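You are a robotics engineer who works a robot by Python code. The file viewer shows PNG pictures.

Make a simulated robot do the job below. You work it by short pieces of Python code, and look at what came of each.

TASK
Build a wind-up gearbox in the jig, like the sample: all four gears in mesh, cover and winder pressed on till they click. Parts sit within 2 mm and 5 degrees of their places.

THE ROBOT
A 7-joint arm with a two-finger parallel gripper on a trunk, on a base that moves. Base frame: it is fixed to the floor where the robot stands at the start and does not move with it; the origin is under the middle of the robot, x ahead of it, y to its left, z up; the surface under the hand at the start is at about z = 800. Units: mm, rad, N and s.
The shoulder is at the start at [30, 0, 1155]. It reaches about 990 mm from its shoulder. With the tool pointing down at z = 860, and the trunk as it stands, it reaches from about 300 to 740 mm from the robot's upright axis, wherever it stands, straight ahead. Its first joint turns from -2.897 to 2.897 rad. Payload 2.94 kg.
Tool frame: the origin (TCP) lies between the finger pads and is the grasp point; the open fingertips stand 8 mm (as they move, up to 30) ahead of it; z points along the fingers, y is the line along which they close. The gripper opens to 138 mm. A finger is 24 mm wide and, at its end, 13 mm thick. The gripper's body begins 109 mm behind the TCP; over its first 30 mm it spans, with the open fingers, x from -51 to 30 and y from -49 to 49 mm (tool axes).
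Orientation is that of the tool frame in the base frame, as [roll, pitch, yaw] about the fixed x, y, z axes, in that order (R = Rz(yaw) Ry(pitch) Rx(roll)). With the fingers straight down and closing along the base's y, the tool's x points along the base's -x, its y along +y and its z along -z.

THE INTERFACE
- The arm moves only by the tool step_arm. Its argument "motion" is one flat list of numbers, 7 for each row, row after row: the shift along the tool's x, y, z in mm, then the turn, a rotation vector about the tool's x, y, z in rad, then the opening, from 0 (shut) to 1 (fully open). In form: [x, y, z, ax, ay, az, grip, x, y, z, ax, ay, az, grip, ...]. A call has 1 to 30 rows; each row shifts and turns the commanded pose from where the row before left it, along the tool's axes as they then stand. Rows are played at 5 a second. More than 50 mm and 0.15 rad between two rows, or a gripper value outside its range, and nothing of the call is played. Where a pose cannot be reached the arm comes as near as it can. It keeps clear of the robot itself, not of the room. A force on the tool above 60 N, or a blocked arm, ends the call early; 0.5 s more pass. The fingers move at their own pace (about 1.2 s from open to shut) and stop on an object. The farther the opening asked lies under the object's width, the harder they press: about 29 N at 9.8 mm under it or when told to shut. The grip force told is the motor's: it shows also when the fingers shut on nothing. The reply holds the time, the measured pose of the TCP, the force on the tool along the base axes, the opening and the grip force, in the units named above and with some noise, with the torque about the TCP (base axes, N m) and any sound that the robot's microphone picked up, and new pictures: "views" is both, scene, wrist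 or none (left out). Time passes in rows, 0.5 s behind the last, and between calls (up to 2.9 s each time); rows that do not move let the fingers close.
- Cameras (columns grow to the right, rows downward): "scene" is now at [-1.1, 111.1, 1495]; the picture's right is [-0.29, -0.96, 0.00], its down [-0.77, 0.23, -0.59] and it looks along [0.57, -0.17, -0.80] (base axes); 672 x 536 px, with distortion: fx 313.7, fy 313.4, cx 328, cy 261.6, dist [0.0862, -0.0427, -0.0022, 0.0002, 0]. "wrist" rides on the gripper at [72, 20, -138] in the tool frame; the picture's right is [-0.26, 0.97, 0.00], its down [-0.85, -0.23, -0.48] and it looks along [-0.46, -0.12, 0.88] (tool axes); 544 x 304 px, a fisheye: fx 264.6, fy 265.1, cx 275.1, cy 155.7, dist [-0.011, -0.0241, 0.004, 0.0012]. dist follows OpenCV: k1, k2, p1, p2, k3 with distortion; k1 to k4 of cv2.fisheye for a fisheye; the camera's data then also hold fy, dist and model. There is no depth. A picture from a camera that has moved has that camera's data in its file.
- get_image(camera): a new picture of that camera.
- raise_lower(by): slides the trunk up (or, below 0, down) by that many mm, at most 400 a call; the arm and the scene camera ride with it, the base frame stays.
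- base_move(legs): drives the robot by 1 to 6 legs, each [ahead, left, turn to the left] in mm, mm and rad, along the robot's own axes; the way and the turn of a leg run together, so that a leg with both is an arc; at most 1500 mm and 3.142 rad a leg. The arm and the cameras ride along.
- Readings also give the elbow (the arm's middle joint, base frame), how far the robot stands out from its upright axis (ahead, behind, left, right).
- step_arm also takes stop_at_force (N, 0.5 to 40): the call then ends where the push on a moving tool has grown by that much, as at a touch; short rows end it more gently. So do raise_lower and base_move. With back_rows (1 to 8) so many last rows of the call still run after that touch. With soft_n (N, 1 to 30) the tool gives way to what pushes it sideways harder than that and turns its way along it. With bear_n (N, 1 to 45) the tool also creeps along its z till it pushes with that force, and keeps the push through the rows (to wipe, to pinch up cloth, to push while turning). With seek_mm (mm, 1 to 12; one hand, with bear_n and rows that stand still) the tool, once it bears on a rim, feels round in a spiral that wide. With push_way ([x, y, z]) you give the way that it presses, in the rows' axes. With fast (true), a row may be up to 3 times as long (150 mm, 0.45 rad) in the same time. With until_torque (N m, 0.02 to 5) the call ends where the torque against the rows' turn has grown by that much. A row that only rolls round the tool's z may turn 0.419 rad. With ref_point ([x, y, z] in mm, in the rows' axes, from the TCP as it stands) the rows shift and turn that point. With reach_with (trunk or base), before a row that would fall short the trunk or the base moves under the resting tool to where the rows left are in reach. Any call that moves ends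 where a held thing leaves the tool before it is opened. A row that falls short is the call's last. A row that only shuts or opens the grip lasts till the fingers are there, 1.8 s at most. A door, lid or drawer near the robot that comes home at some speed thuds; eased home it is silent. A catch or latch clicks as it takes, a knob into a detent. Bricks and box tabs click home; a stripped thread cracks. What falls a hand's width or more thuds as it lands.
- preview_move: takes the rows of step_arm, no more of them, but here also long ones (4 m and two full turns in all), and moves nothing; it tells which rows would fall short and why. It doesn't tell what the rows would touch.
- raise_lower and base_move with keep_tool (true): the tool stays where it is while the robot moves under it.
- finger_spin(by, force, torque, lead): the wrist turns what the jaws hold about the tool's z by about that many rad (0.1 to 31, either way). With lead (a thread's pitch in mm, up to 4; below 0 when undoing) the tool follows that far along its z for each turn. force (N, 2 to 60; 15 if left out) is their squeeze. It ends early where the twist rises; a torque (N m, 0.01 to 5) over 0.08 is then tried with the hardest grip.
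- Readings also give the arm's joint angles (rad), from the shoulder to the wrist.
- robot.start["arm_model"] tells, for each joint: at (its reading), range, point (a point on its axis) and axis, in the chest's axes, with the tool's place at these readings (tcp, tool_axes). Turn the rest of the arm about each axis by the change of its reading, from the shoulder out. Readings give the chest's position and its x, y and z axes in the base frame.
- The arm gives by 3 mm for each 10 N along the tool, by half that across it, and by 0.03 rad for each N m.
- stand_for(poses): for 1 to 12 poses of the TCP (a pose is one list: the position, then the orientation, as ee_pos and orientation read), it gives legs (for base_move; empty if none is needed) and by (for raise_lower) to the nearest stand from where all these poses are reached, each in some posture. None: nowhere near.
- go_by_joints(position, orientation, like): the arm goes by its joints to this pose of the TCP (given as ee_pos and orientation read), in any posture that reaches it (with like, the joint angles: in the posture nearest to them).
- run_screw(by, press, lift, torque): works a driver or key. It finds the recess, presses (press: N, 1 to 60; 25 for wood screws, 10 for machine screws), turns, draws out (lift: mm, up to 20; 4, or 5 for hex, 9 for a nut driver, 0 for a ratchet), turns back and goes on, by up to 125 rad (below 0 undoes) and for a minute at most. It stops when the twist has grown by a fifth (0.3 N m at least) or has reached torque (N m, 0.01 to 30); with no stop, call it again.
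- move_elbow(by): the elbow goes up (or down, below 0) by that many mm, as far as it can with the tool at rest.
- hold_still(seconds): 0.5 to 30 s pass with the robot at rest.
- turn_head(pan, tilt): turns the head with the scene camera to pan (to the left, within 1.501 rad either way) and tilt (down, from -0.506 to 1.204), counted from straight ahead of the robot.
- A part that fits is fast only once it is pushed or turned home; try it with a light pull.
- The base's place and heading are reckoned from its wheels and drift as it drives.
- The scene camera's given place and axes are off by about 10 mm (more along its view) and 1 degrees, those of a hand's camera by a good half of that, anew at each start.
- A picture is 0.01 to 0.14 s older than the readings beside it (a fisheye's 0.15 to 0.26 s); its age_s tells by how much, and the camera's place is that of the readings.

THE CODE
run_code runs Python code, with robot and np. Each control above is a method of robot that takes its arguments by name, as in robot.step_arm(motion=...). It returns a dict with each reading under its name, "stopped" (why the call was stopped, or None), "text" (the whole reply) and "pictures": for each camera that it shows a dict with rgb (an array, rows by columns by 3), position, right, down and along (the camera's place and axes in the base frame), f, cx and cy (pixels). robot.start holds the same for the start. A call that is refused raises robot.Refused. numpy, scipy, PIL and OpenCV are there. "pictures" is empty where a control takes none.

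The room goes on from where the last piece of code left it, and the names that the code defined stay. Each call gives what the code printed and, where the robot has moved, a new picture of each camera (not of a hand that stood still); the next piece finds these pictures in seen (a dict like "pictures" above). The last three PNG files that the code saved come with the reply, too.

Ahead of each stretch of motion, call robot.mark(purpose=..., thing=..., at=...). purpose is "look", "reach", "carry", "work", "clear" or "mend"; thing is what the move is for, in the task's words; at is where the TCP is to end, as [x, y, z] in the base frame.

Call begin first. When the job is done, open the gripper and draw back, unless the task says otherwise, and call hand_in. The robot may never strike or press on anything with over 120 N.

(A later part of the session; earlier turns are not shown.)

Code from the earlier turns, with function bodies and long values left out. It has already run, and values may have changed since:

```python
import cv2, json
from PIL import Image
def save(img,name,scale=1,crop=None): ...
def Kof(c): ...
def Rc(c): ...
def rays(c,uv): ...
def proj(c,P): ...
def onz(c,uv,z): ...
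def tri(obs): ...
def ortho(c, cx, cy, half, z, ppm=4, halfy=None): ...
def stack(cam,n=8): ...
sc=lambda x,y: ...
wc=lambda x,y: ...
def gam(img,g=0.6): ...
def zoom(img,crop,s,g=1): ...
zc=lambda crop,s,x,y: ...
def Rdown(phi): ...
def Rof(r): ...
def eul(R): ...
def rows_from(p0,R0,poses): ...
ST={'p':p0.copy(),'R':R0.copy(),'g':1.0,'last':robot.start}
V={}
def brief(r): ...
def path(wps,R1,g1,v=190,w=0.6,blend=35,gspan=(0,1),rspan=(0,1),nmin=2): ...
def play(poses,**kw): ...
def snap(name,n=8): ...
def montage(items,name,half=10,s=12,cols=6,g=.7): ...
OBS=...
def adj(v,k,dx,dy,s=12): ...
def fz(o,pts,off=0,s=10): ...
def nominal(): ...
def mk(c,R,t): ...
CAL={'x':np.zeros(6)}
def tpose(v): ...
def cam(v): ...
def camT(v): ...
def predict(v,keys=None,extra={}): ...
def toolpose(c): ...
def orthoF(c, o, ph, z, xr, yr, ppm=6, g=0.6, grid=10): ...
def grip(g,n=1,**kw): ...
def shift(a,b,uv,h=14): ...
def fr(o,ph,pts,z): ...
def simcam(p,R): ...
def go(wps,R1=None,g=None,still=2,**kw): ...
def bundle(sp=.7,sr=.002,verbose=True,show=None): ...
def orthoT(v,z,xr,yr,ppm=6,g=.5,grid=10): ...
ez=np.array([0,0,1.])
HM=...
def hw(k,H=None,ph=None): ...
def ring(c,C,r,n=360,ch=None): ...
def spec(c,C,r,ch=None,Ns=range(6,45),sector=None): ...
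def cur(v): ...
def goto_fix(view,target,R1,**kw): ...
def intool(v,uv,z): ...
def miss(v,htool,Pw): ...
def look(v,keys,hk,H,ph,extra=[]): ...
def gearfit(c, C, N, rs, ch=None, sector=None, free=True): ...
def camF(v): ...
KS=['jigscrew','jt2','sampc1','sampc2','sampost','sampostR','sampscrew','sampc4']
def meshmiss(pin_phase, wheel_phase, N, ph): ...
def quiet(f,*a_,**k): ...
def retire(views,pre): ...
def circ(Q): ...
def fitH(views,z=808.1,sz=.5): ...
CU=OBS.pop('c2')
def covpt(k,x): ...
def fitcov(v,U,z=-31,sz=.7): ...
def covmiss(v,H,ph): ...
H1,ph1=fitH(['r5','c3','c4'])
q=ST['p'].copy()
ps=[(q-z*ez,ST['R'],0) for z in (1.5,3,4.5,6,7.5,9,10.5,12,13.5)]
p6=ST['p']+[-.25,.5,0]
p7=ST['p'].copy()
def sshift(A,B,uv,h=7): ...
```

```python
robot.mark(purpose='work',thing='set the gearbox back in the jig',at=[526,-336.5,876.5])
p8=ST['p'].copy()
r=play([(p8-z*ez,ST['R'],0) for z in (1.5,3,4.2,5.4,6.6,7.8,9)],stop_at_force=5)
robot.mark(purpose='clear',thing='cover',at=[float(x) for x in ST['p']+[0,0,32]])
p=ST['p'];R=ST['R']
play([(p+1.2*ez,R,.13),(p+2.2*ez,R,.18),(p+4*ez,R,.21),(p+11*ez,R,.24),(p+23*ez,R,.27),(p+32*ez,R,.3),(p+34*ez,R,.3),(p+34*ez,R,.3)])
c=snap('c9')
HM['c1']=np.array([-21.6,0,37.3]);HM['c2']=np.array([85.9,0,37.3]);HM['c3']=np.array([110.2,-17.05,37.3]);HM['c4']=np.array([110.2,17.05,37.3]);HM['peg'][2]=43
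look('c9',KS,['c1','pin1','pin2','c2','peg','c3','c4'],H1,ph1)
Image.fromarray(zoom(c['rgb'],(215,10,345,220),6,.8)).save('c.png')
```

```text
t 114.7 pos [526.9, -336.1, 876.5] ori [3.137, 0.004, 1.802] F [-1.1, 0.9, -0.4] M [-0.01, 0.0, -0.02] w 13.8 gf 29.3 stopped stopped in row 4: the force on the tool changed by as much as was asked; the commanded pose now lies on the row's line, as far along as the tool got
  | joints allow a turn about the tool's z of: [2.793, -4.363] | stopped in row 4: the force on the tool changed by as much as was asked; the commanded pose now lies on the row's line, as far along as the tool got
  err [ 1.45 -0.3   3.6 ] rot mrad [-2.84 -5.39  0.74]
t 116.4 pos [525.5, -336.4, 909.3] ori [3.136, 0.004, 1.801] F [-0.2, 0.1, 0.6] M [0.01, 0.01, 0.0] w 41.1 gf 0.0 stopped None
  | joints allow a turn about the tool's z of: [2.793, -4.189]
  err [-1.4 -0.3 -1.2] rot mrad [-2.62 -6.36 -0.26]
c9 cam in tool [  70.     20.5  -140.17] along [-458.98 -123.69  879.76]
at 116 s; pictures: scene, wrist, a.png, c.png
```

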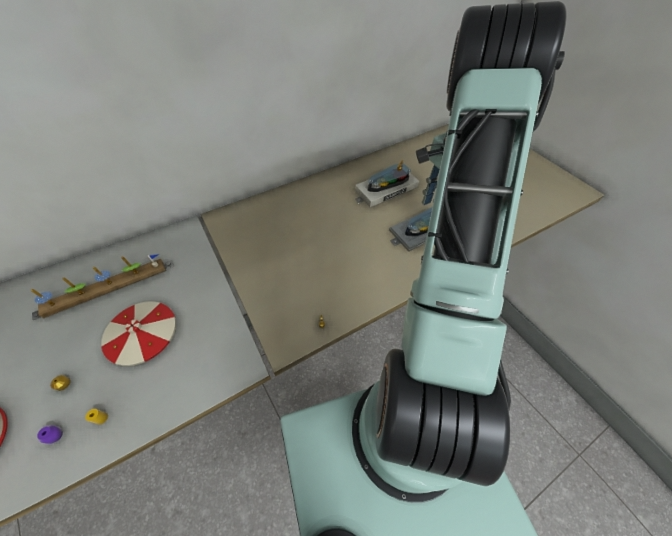

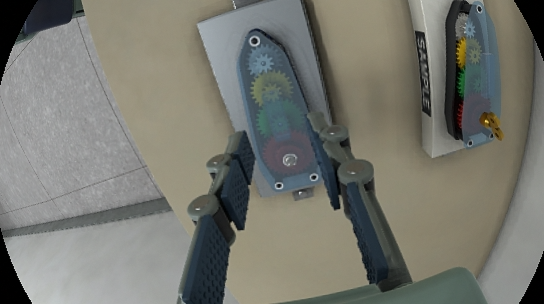

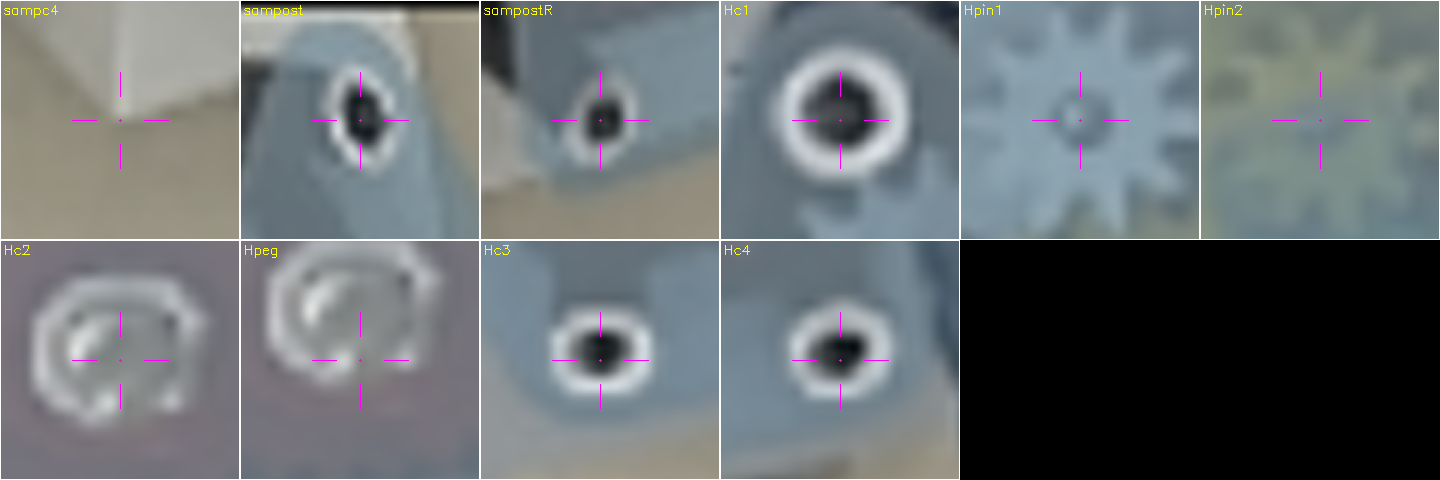

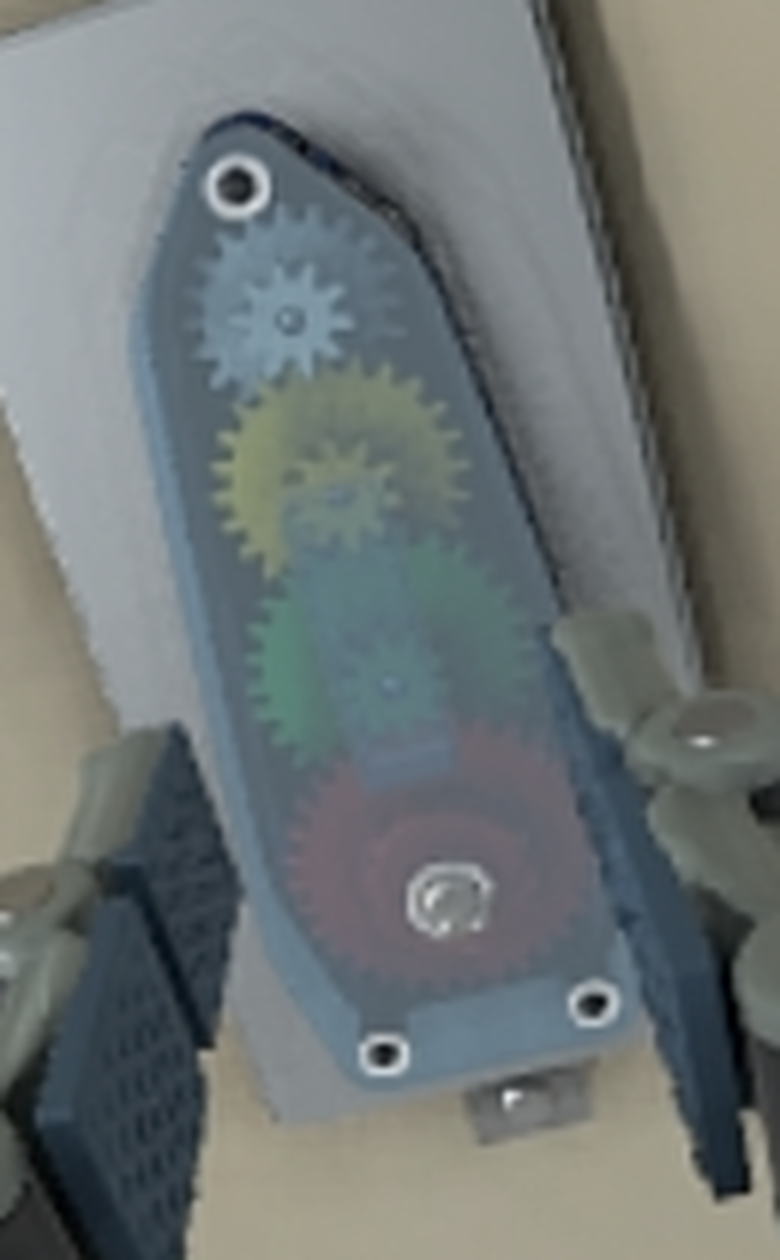

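```python
OBS['c9'].pop('Hpin2');OBS['c9'].pop('Hpeg')
for k,d_ in {'sampc4':(0,2),'sampost':(2,-4),'sampostR':(2,-2),'Hc1':(0,-7),'Hpin1':(2,-2),'Hc2':(-2,-8),'Hc3':(1,-7),'Hc4':(0,-8)}.items(): adj('c9',k,*d_)
retire(['r5','c3','c4'],'C');OBS.pop('c5');OBS.pop('c6')
bundle(verbose=False);H1,ph1=fitH(['c9'])
th=np.linspace(0,2*np.pi,28,endpoint=False)
def wprims(x,g):
    # x: x,y,z(bottom),psi ; g: hub radius, hub height, wing offset, wing height, wing radius, thickness
    e=np.array([np.cos(x[3]),np.sin(x[3]),0]);n=np.array([-e[1],e[0],0]);o=np.array(x[:3])
    out=[np.vstack([o+g[0]*np.c_[np.cos(th),np.sin(th),0*th]+z*ez for z in (0,g[1])])]
    for s in (-1,1):
        cc_=o+s*g[2]*e+g[3]*ez
        out.append(np.vstack([cc_+g[4]*(np.cos(th)[:,None]*e+np.sin(th)[:,None]*ez)+t*g[5]/2*n for t in (-1,1)]))
    out.append(np.array([o+s*3.5*e+t*g[5]/2*n+z*ez for s in (-1,1) for t in (-1,1) for z in (g[1],g[3])]))
    return out
def wmask(c,prims,box,S=6):
    x0,y0,x1,y1=box;m=np.zeros(((y1-y0)*S,(x1-x0)*S),np.uint8)
    for Q in prims:
        uv=(proj(c,Q)-[x0,y0]+.5)*S-.5
        cv2.fillConvexPoly(m,cv2.convexHull(np.round(uv*16).astype(np.int32)),255,cv2.LINE_AA,4)
    return cv2.GaussianBlur(cv2.resize(m.astype(np.float32)/255,(x1-x0,y1-y0),interpolation=cv2.INTER_AREA),(0,0),.6)
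def brass(img):
    f=img.astype(float)+8;s=(f[...,0]-f[...,2])/(f[...,0]+f[...,2]);return np.clip((s-.2)/.25,0,1)*(f[...,1]>.55*f[...,0])
def wfit(views,x,g,free_g=True,name=None,camf=cam):
    cs={v:camf(v) for v in views};bx={};tg={}
    for v in views:
        uv=proj(cs[v],np.vstack(wprims(x,g)));lo=np.maximum(uv.min(0)-7,0).astype(int);hi=np.minimum(uv.max(0)+8,[544,304]).astype(int)
        bx[v]=(lo[0],lo[1],hi[0],hi[1]);tg[v]=brass(V[v]['rgb'][lo[1]:hi[1],lo[0]:hi[0]])
    def un(p): return np.r_[p[:3],p[3]/20],(p[4:] if free_g else g)
    def res(p):
        xx,gg=un(p);pr=wprims(xx,gg);return np.concatenate([(wmask(cs[v],pr,bx[v])-tg[v]).ravel() for v in views])
    p=np.r_[x[:3],x[3]*20,g] if free_g else np.r_[x[:3],x[3]*20]
    for it in range(25):
        r0=res(p);J=np.stack([(res(p+.25*e)-res(p-.25*e))/.5 for e in np.eye(len(p))],1);w=1/np.sqrt(1+(r0/.4)**2)
        p=p-np.linalg.solve((J*w[:,None]).T@J+2*np.eye(len(p)),(J*w[:,None]).T@r0)
    xx,gg=un(p);print('winder',xx[:3],np.degrees(xx[3]),'shape',np.array(gg),'rms',np.sqrt((res(p)**2).mean()).round(3))
    if name:
        T_=[]
        for v in views:
            im=zoom(V[v]['rgb'],bx[v],8,.7).copy()
            for Q in wprims(xx,gg): cv2.polylines(im,[cv2.convexHull(((proj(cs[v],Q)-bx[v][:2]+.5)*8).astype(np.int32))],True,(255,0,255),1)
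            T_.append(im)
        hh=max(t.shape[0] for t in T_);Image.fromarray(np.hstack([np.pad(t,((0,hh-t.shape[0]),(0,4),(0,0))) for t in T_])).save(name)
    return xx,np.array(gg)
xw,gw=wfit(['y1','c1','c2'],np.array([312.5,44,798.3,np.radians(-15)]),np.array([8,8,9,18,9,6.]),name='a.png')
P=CAL['P'];pS=np.arctan2(*(P['sampy']-P['sampost'])[1::-1]);print('sample axis',np.degrees(pS),P['sampost'],P['sampostR'])
dS=P['sampostR']-P['sampost'];pS=np.arctan2(dS[1],dS[0])+np.arctan2(17.05,131.8);print(np.degrees(pS))
s0=fr(P['sampost'],pS,[(107.5,0)],861)[0];print(s0)
xs_,_=wfit(['j1','w4','r3','c9'],np.r_[s0,pS],gw,free_g=False,name='b.png')
```

```text
H [ 516.31 -293.79  807.69] -76.73479016277527 res [-0.15 -0.32  0.03  0.07  0.18  0.12 -0.07  0.06  0.01  0.14 -0.25]
winder [312.28  45.   799.85] -11.344954598207098 shape [ 6.77  6.97  8.78 18.56  7.52  2.94] rms 0.08
sample axis -76.509049343689 [ 706.26 -226.36  860.38] [ 720.05 -358.69  860.03]
-76.68049742092413
[ 731.03 -330.97  861.  ]
winder [ 731.08 -330.81  862.12] -45.84456869471543 shape [ 6.77  6.97  8.78 18.56  7.52  2.94] rms 0.092
at 116 s; pictures: a.png, b.png
```

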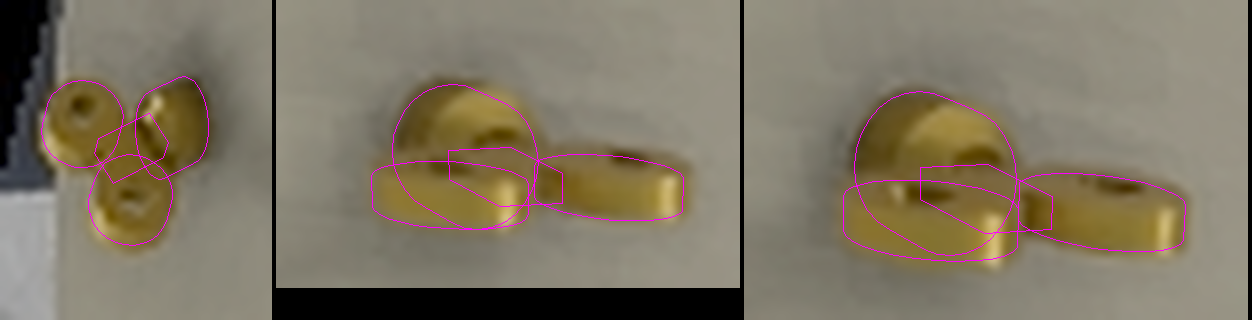

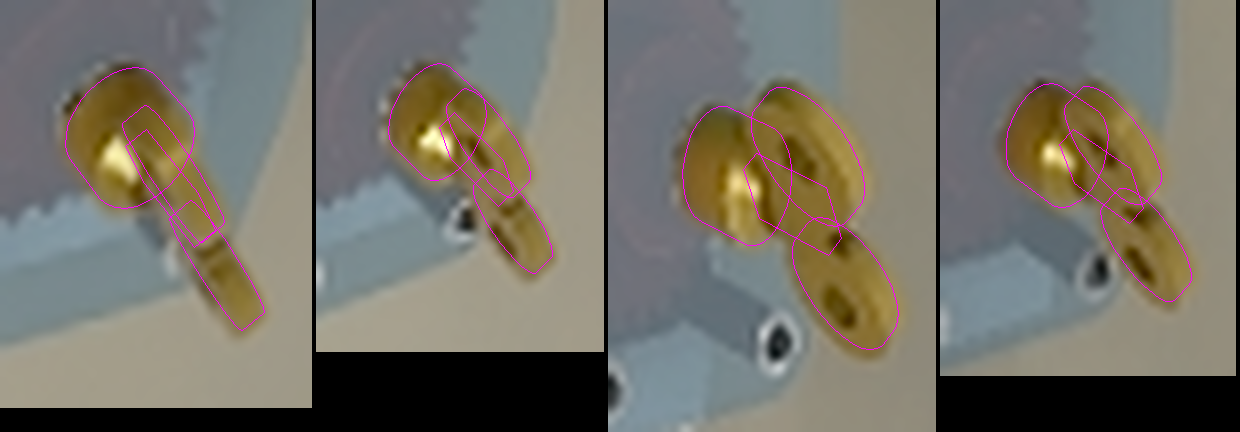

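```python
ST['p']=cur('c9').copy()
Gw=np.array([xw[0],xw[1],839.0]);R1=Rdown(xw[3])
ps=path([(345,-5,900),Gw+[0,0,28]],R1,0.22,v=190,w=.7,blend=90)
pv=robot.preview_move(motion=rows_from(ST['p'],ST['R'],ps+[(Gw,R1,.2)]))['text'];print(len(ps),pv)
if pv.startswith('every row'):
    robot.mark(purpose='reach',thing='winder',at=[float(x) for x in Gw])
    play(ps+[ps[-1]]*2)
    c=snap('k1');Image.fromarray(zoom(c['rgb'],(225,70,345,190),9,.8)).save('c.png')
```

```text
16 every row is in reach
t 120.1 pos [310.7, 45.7, 864.5] ori [-3.139, 0.001, 2.943] F [0.2, -0.5, 0.6] M [-0.03, 0.02, 0.01] w 30.3 gf 0.1 stopped None
  | mean force: [0.15, 0.39, 0.0] | joints allow a turn about the tool's z of: [3.84, -4.538]
  err [-1.58  0.7  -2.5 ] rot mrad [-2.74 -0.47 -0.59]
k1 cam in tool [  71.15   17.83 -139.52] along [-456.99 -125.29  880.59]
at 120 s; pictures: scene, wrist, c.png
```

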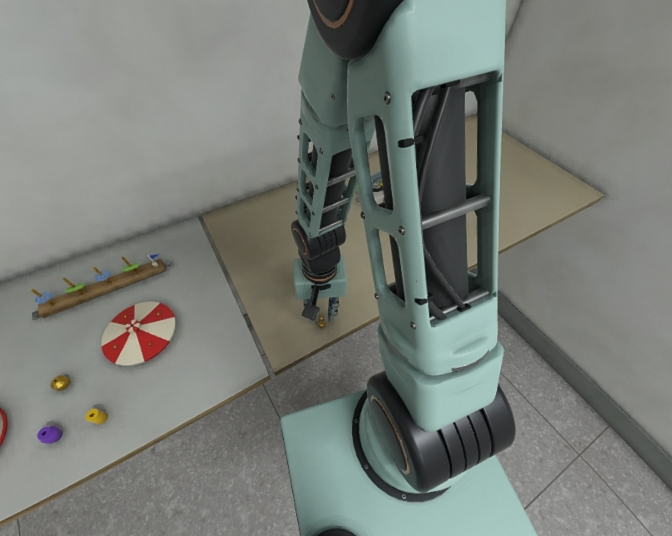

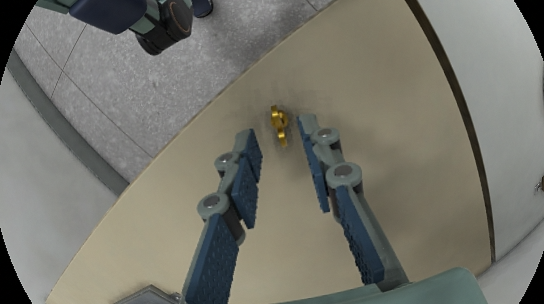

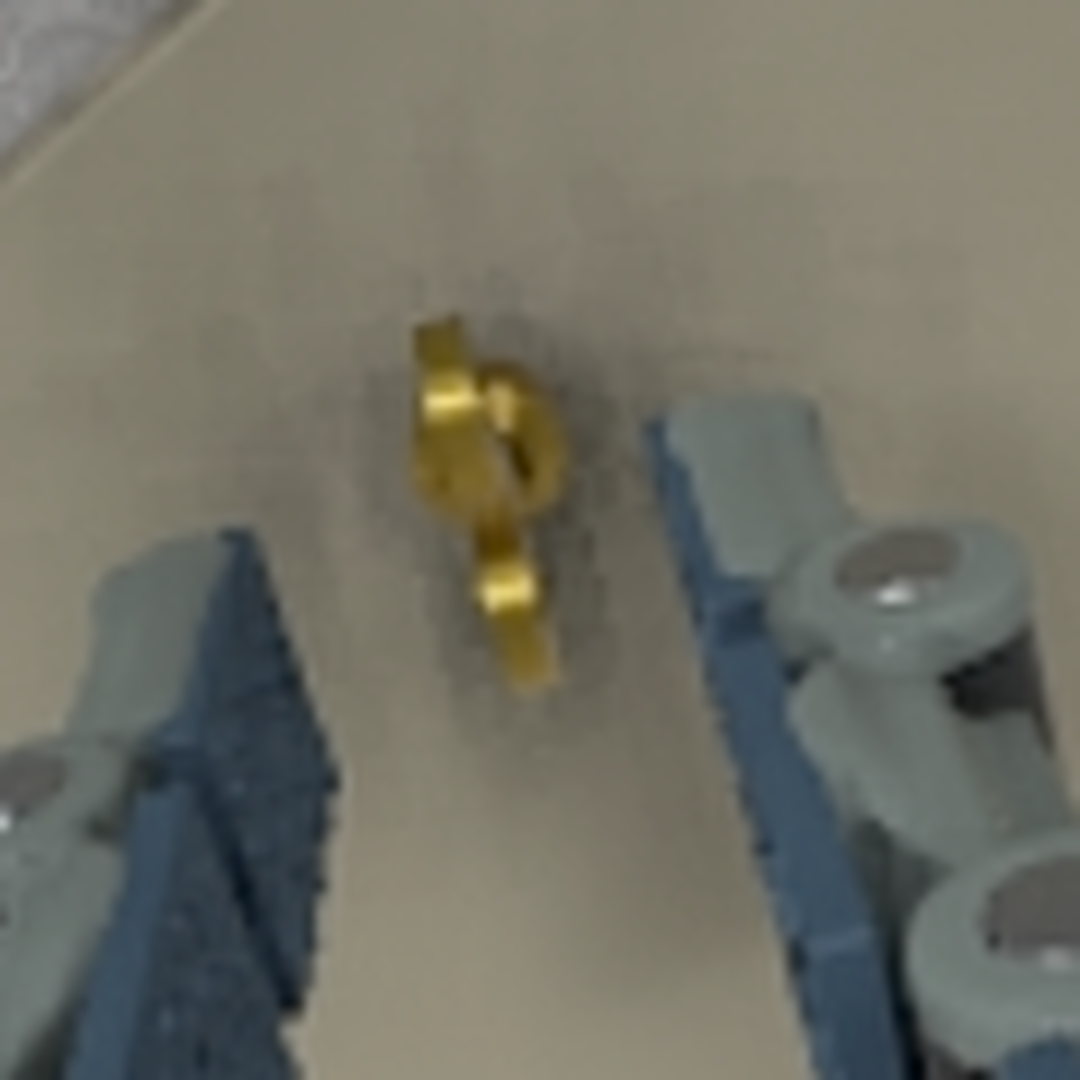

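```python
def brass(img):
    f=img.astype(float)+8;s=(f[...,0]-f[...,2])/(f[...,0]+f[...,2]);return np.clip((s-.13)/.25,0,1)*(f[...,1]>.55*f[...,0])
xw,gw=wfit(['y1','c1','c2','k1'],xw,gw,name='a.png')
def wfit1(c,img,x,g,name=None,occl=None):
    # x,y,psi only, in one picture
    uv=proj(c,np.vstack(wprims(x,g)));lo=np.maximum(uv.min(0)-6,0).astype(int);hi=(uv.max(0)+7).astype(int);bx=(lo[0],lo[1],hi[0],hi[1])
    tg=brass(img[lo[1]:hi[1],lo[0]:hi[0]]);un=lambda p:np.r_[p[0],p[1],x[2],p[2]/20]
    res=lambda p:(wmask(c,wprims(un(p),g),bx)-tg).ravel()
    p=np.r_[x[:2],x[3]*20]
    for it in range(20):
        r0=res(p);J=np.stack([(res(p+.25*e)-res(p-.25*e))/.5 for e in np.eye(3)],1);w=1/np.sqrt(1+(r0/.4)**2)
        p=p-np.linalg.solve((J*w[:,None]).T@J+1*np.eye(3),(J*w[:,None]).T@r0)
    xx=un(p);print('winder',xx[:3],np.degrees(xx[3]))
    if name:
        im=zoom(img,bx,14,.7).copy()
        for Q in wprims(xx,g): cv2.polylines(im,[cv2.convexHull(((proj(c,Q)-bx[:2]+.5)*14).astype(np.int32))],True,(255,0,255),1)
        Image.fromarray(im).save(name)
    return xx
x1=wfit1(cam('k1'),V['k1']['rgb'],xw,gw)
R,t=tpose('k1');print(R[:,2])
lf=np.array([-np.sin(x1[3]),np.cos(x1[3]),0])
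goto_fix('k1',np.r_[x1[:2],839.0]+.3*lf,Rdown(x1[3]),g=0.135,v=50,still=2)
c=snap('k2');Image.fromarray(zoom(c['rgb'],(235,90,325,190),10,.8)).save('c.png')
t2=cur('k2');xh=wfit1(camF('k2'),c['rgb'],np.array([0,0,xw[2]-t2[2],0]),gw,'b.png')
```

```text
winder [311.55  45.17 798.86] -11.594378161791283 shape [ 7.1   6.17  8.85 18.74  7.86  3.81] rms 0.092
winder [310.62  45.32 798.86] -11.749443533217555
[-0. -0. -1.]
t 121.4 pos [313.1, 46.0, 840.1] ori [-3.141, -0.001, 2.943] F [-0.5, -0.2, 1.0] M [-0.03, -0.02, -0.01] w 18.5 gf 0.1 stopped None
  | mean force: [0.3, 0.12, 0.31] | joints allow a turn about the tool's z of: [3.84, -4.538]
  err [ 0.81  0.32 -0.89] rot mrad [-0.38  1.1   6.47]
k2 cam in tool [  72.59   18.8  -138.14] along [-458.18 -127.27  879.62]
winder [ -0.33  -1.23 -41.13] -0.7215933259459724
at 121 s; pictures: scene, wrist, a.png, c.png, b.png
```

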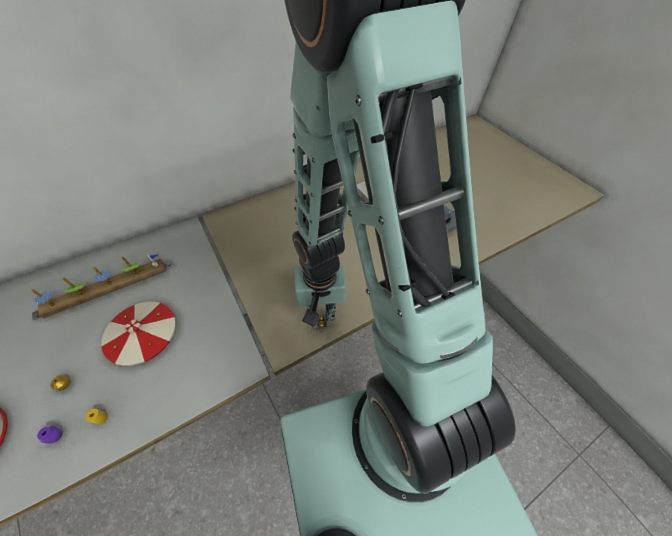

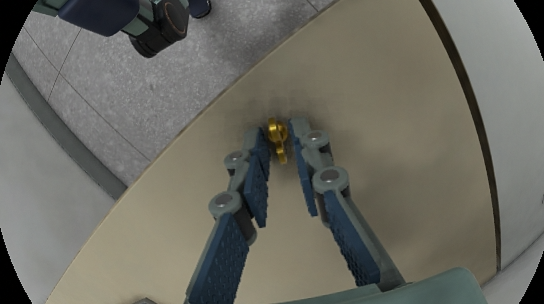

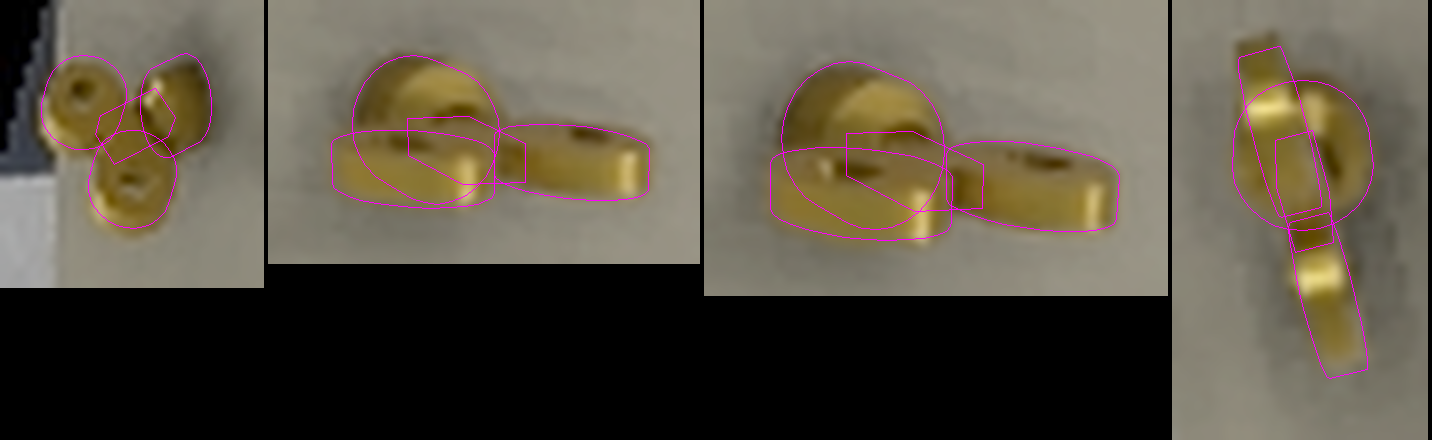

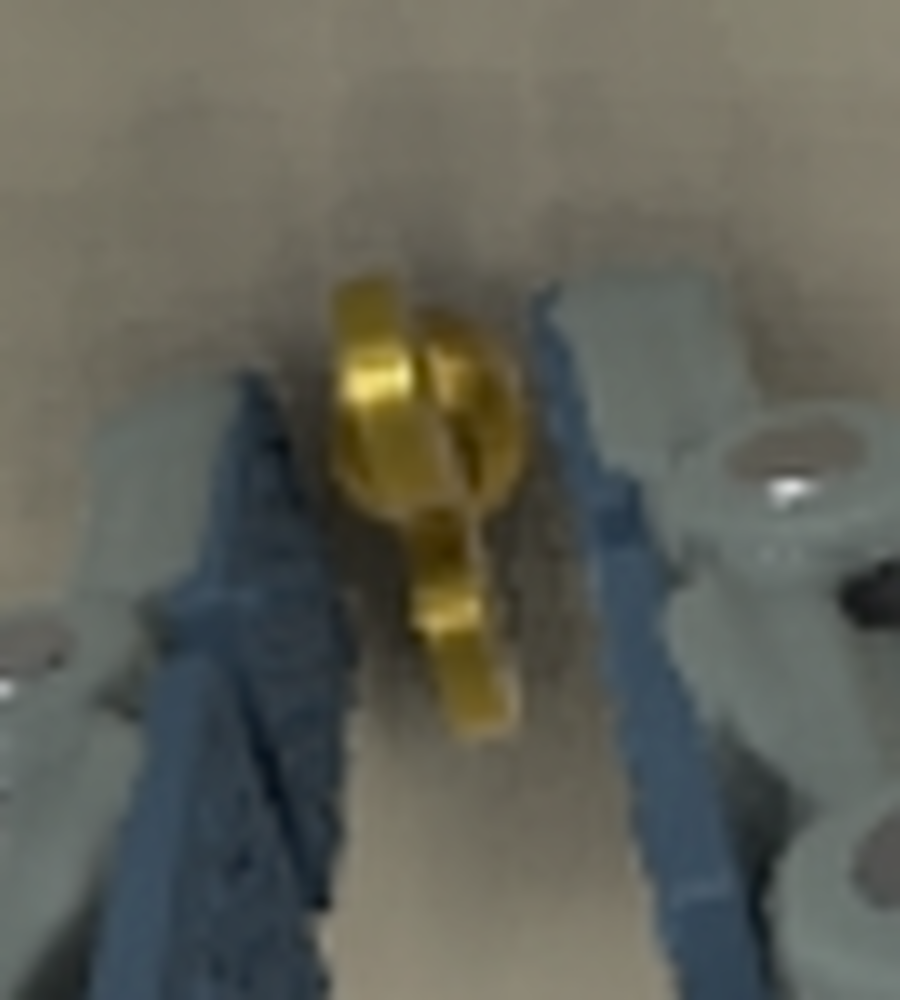

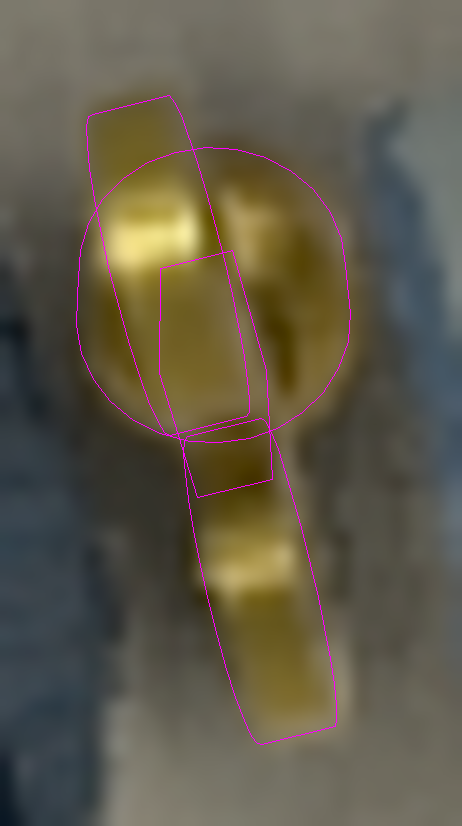

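```python
play([(ST['p'],ST['R'],g) for g in (.07,.0,0)])
c=snap('k3');Image.fromarray(np.hstack([zoom(V[v]['rgb'],(250,100,310,180),11,.7) for v in ['k2','k3']])).save('c.png')
```

```text
t 122.6 pos [313.1, 46.0, 840.1] ori [-3.141, -0.001, 2.943] F [-0.2, -0.2, 0.1] M [-0.02, 0.01, 0.0] w 4.1 gf 26.2 stopped None
  | mean force: [0.15, 0.09, 0.04] | joints allow a turn about the tool's z of: [3.84, -4.538]
  err [ 0.81  0.32 -0.89] rot mrad [-0.38  1.1   6.47]
k3 cam in tool [  72.59   18.8  -138.14] along [-458.18 -127.27  879.72]
at 123 s; pictures: scene, wrist, c.png
```

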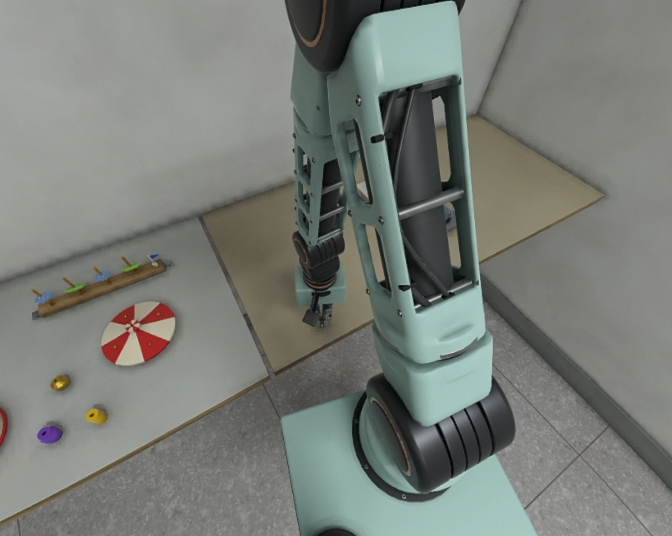

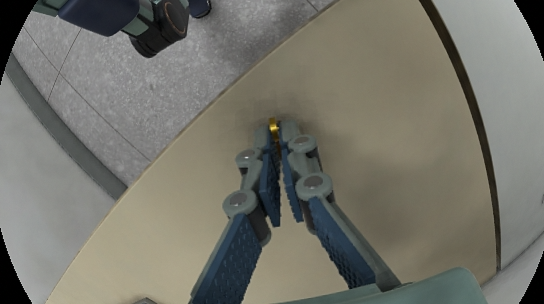

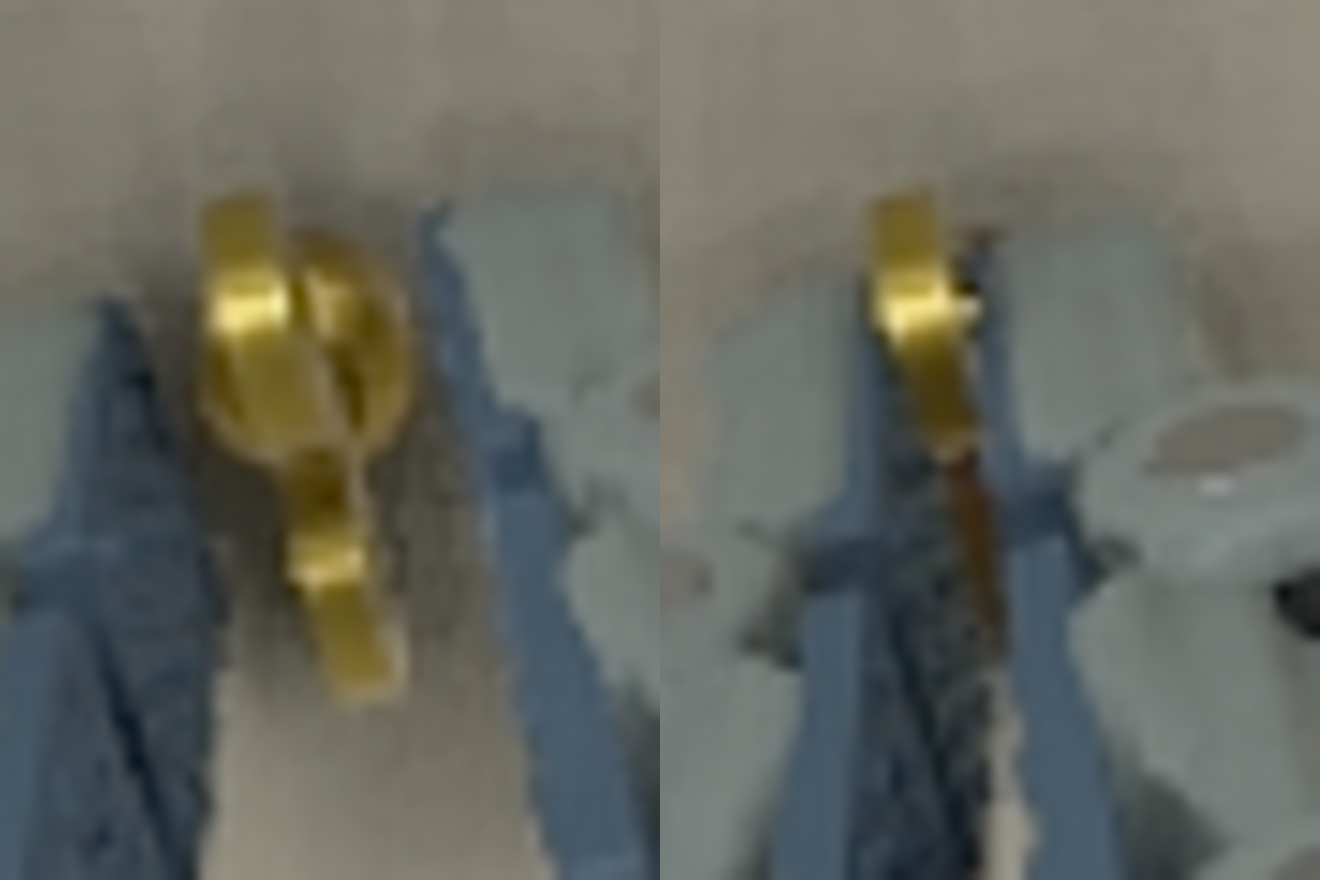

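```python
hk=np.array([.45,-.45,41.4])
R1=Rdown(ph1+np.radians(30.8));T=hw('peg',H1,ph1);Tt=T-R1@hk;print(T,Tt)
robot.mark(purpose='carry',thing='winder onto the red gear shaft',at=[float(Tt[0]),float(Tt[1]),887.5])
p=ST['p'];q=Tt+[1,0,29]
go([(p[0]+4,p[1]-6,900),(q[0]-25,q[1]+50,926),q],R1,v=190,rspan=(.08,.95),blend=50)
c=snap('k4')
look('k4',KS,['c1','pin1','pin2','pin3','c2','peg','c3','c4'],H1,ph1)
Image.fromarray(zoom(c['rgb'],(225,0,385,190),6,.8)).save('c.png')
print(sshift(V['k3'],V['k4'],(273,128),5))
```

```text
[ 536.07 -377.59  850.69] [ 536.71 -377.6   892.09]
t 126.7 pos [538.0, -378.4, 920.2] ori [3.14, 0.008, 2.345] F [-0.8, -0.7, 0.6] M [0.02, 0.01, 0.02] w 4.1 gf 26.7 stopped None
  | mean force: [-0.41, 0.31, -0.2] | joints allow a turn about the tool's z of: [3.316, -3.491]
  err [ 0.29 -0.8  -0.89] rot mrad [-4.62 -6.72  5.13]
k4 cam in tool [  71.16   19.28 -138.64] along [-459.52 -124.31  879.51]
[-0.23 -0.89]
at 127 s; pictures: scene, wrist, a.png, c.png
```

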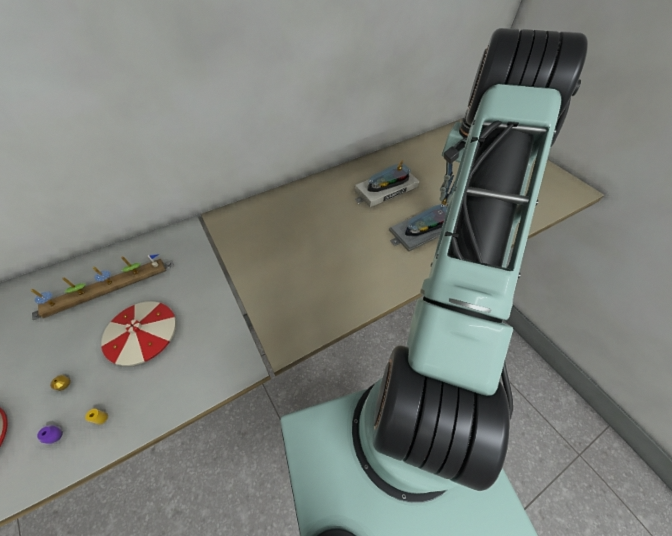

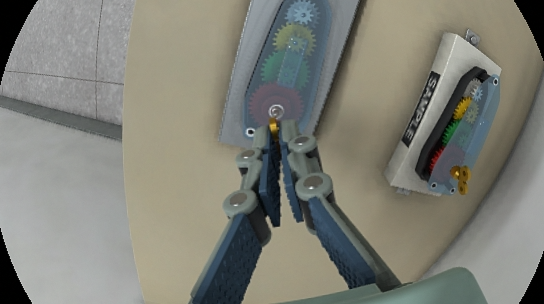

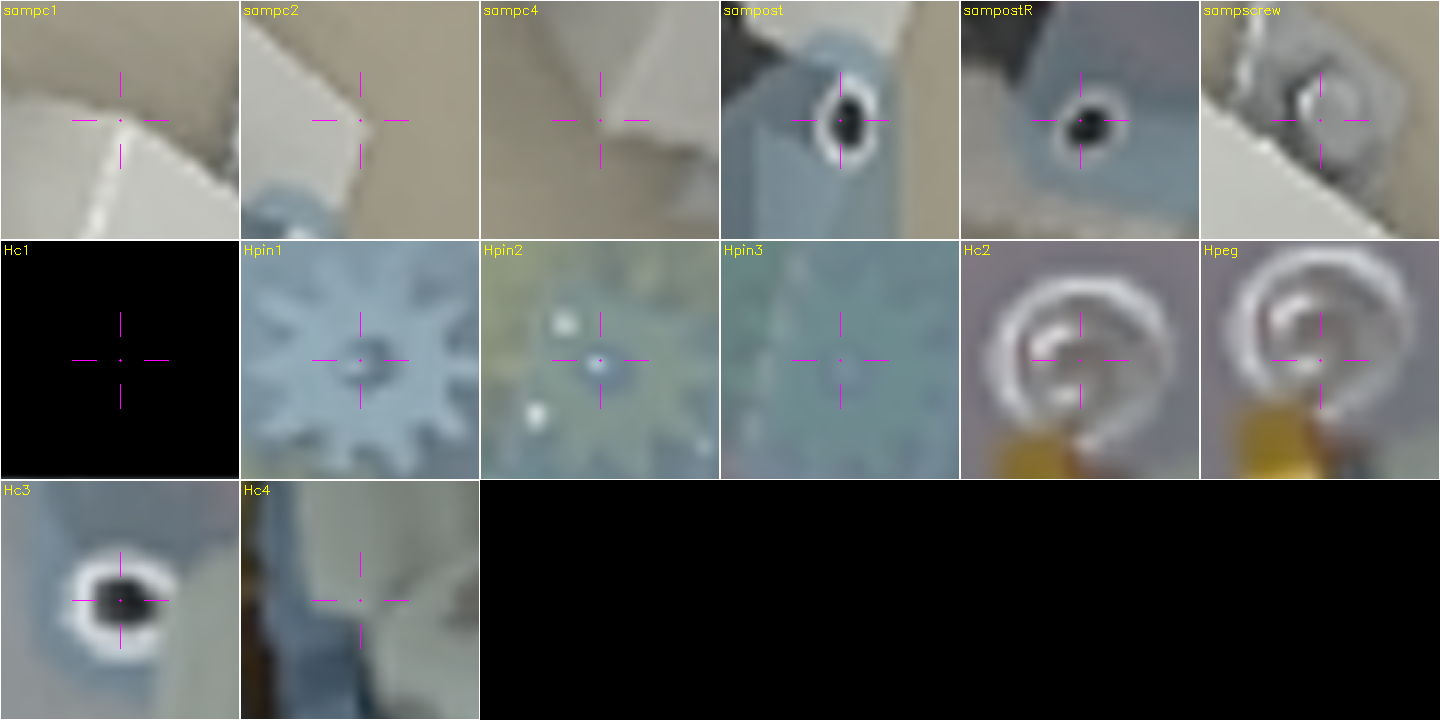

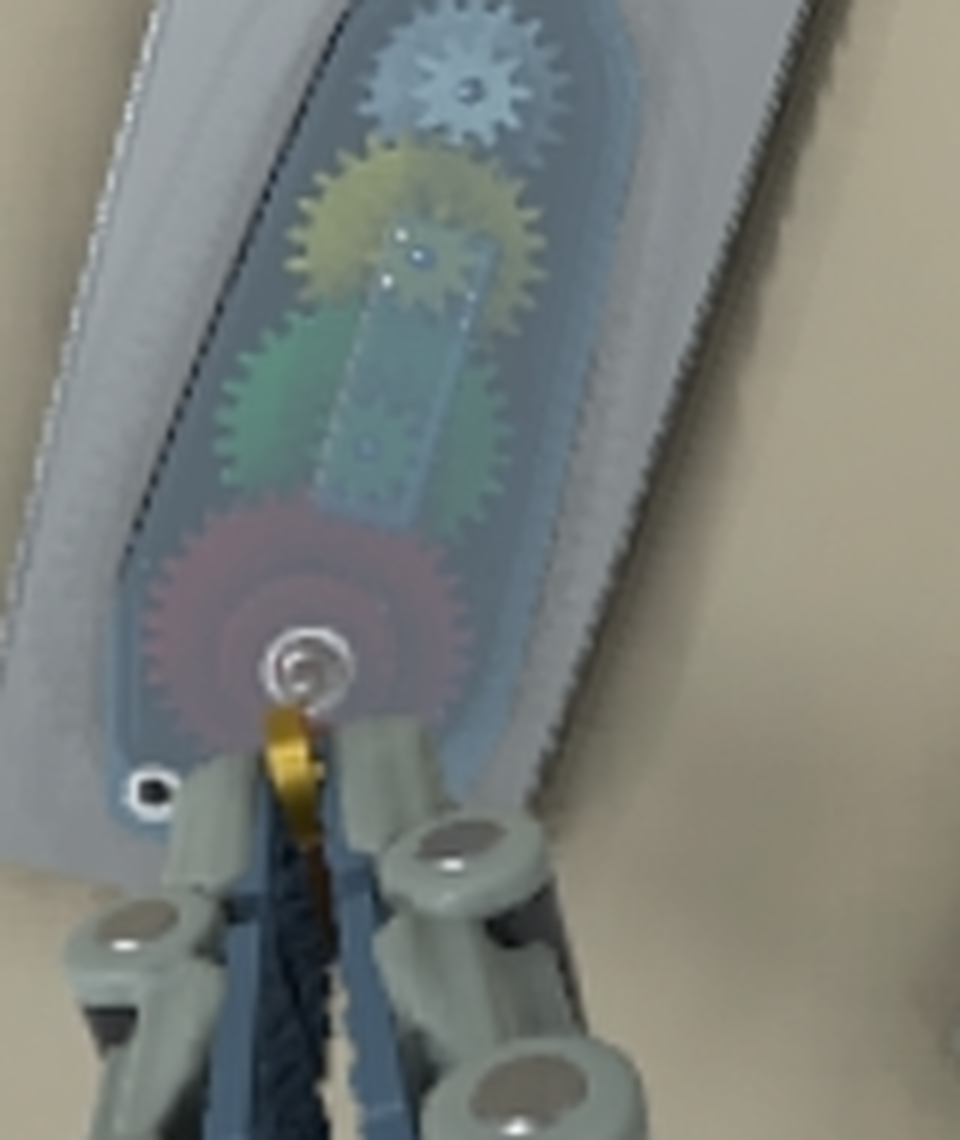

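```python
for k in ['Hc1','Hc4','Hpeg']: OBS['k4'].pop(k)
for k,d_ in {'sampc1':(4,0),'sampc2':(12,6),'sampc4':(4,12),'sampost':(8,4),'sampostR':(8,7),'sampscrew':(8,-2),'Hpin1':(6,4),'Hpin2':(4,8),'Hpin3':(6,6),'Hc2':(1,4),'Hc3':(3,5)}.items(): adj('k4',k,*d_)
bundle(verbose=False);print(CAL['dv']['k4'],CAL['x']);H1,ph1=fitH(['c9','k4']);Hk,phk=fitH(['k4'])
d=miss('k4',hk,hw('peg',H1,ph1));d2=miss('k4',hk,hw('peg',Hk,phk));d3=miss('k4',hk,onz(cam('k4'),OBS['k4']['Hc2'],845.4)+[0,0,5.7])
dm=(d+d2+d3)/3
go([ST['p']+[dm[0],dm[1],dm[2]+3]],v=45)
c=snap('k5')
look('k5',KS,['pin1','pin2','pin3','c3'],H1,ph1)
Image.fromarray(zoom(c['rgb'],(225,0,385,190),6,.8)).save('c.png')
```

```text
[-0.05  0.04 -0.8  -0.14  1.42 -0.55] [  5.23  -1.56  -0.99  -3.23 -14.53   7.15]
H [ 516.46 -293.84  807.65] -76.77332725921659 res [-0.   -0.32  0.22  0.07  0.24  0.1  -0.02  0.03  0.04  0.13 -0.17 -0.1  -0.03 -0.35 -0.24 -0.09  0.13  0.19 -0.12  0.13 -0.27]
H [ 516.65 -293.81  807.71] -76.8833707194771 res [ 0.04 -0.02  0.12 -0.28 -0.15 -0.04  0.14  0.23 -0.15  0.13 -0.23]
missing (world) [ -1.62   1.04 -27.51] along/left -1.3816756063765558 -1.3364618755480937
missing (world) [ -1.59   1.03 -27.45] along/left -1.3670824467144427 -1.317510849752133
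missing (world) [ -1.92   1.47 -27.06] along/left -1.8742812855349893 -1.5356380167790167
t 128.2 pos [536.4, -375.7, 897.4] ori [3.14, 0.008, 2.345] F [0.5, -0.3, 0.3] M [0.05, -0.01, 0.01] w 4.1 gf 27.1 stopped None
  | mean force: [0.47, -0.17, -0.05] | joints allow a turn about the tool's z of: [3.316, -3.665]
  err [0.41 0.72 0.65] rot mrad [-4.62 -6.72  5.13]
k5 cam in tool [  69.82   18.24 -137.83] along [-457.56 -126.88  879.99]
at 128 s; pictures: scene, wrist, a.png, c.png
```

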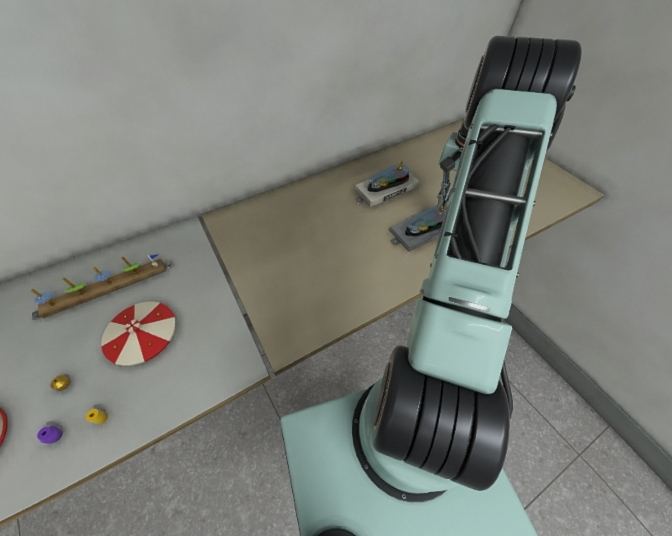

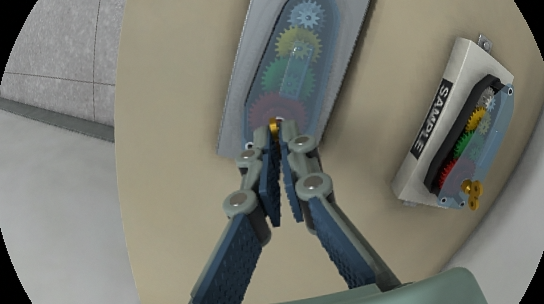

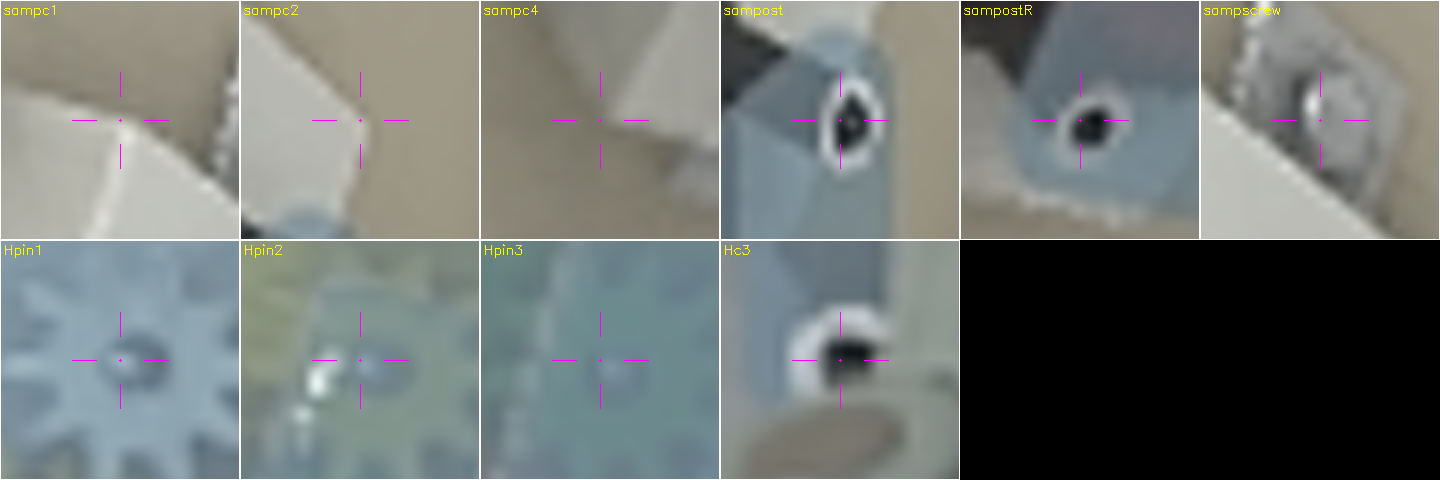

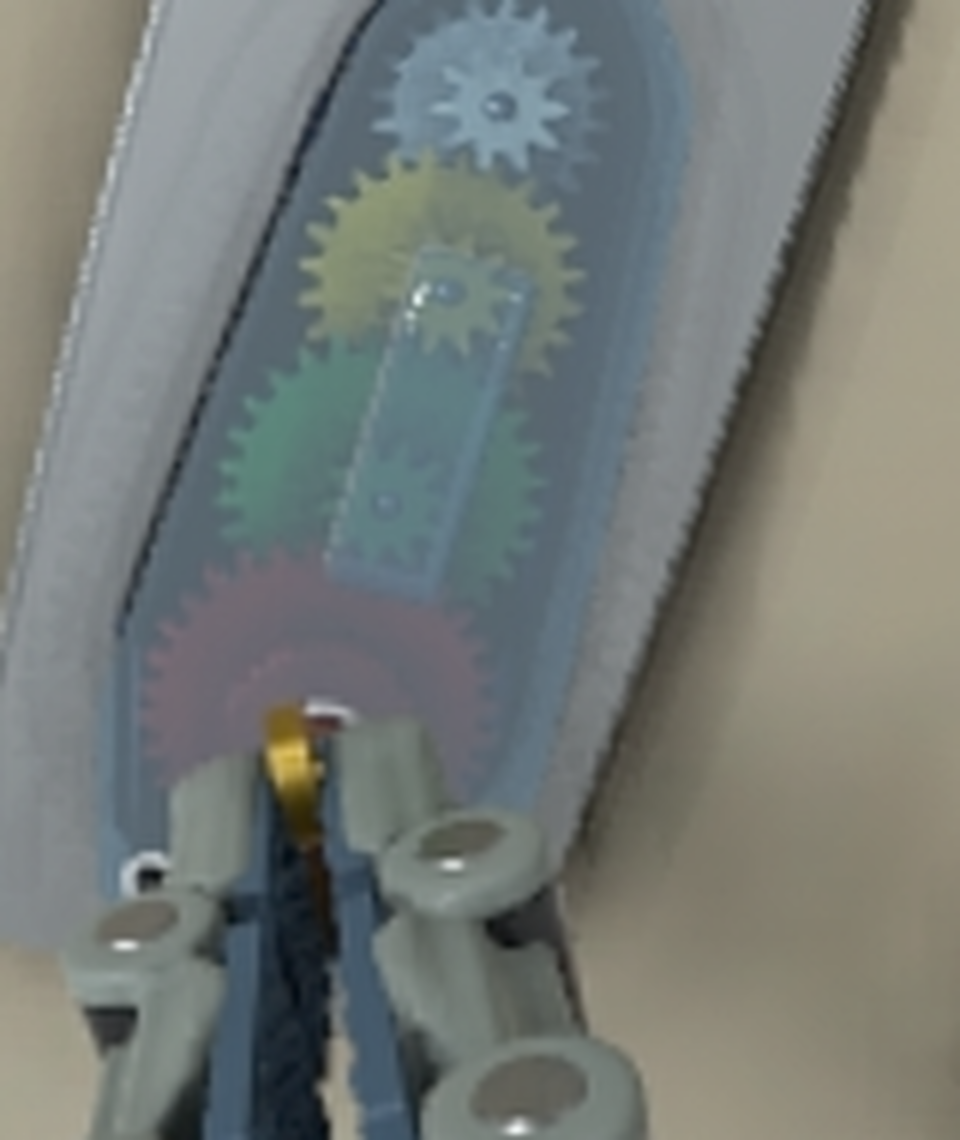

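```python
for k,d_ in {'sampc1':(6,2),'sampc2':(10,2),'sampc4':(6,2),'sampost':(10,3),'sampostR':(11,6),'sampscrew':(14,0),'Hpin1':(16,4),'Hpin2':(18,6),'Hpin3':(12,10),'Hc3':(8,6)}.items(): adj('k5',k,*d_)
bundle(verbose=False);print(CAL['dv']['k5']);H1,ph1=fitH(['c9','k4','k5']);Hk,phk=fitH(['k5'])
d=miss('k5',hk,hw('peg',H1,ph1));d2=miss('k5',hk,hw('peg',Hk,phk));d3=miss('k5',hk,onz(cam('k4'),OBS['k4']['Hc2'],845.4)+[0,0,5.7])
print(CAL['P']['Hc2'],hw('c2',H1,ph1))
```

```text
[-0.4  -0.2  -0.58 -0.65  0.67 -0.4 ]
H [ 516.7  -293.82  807.84] -76.83257066643286 res [ 0.21 -0.38  0.48 -0.02  0.33  0.14  0.01  0.07  0.11  0.21 -0.02  0.04  0.08 -0.21 -0.17  0.05  0.15  0.33 -0.11  0.24 -0.29 -0.17 -0.51 -0.24 -0.09 -0.48
  0.04 -0.02 -0.16]
H [ 517.07 -293.84  808.04] -77.02547939309953 res [ 0.13  0.09 -0.2   0.01  0.09 -0.24 -0.02  0.15 -0.03]
missing (world) [ 0.65 -0.51 -4.28] along/left 0.6455455830358819 0.5191946230433263
missing (world) [ 0.74 -0.6  -4.08] along/left 0.7536030818909963 0.5806262096843755
missing (world) [ 0.3  -0.04 -4.02] along/left 0.10275365128564325 0.28461001827891796
[ 535.98 -377.21  845.3 ] [ 536.27 -377.46  845.14]
at 128 s; pictures: none, as the robot has not moved
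```

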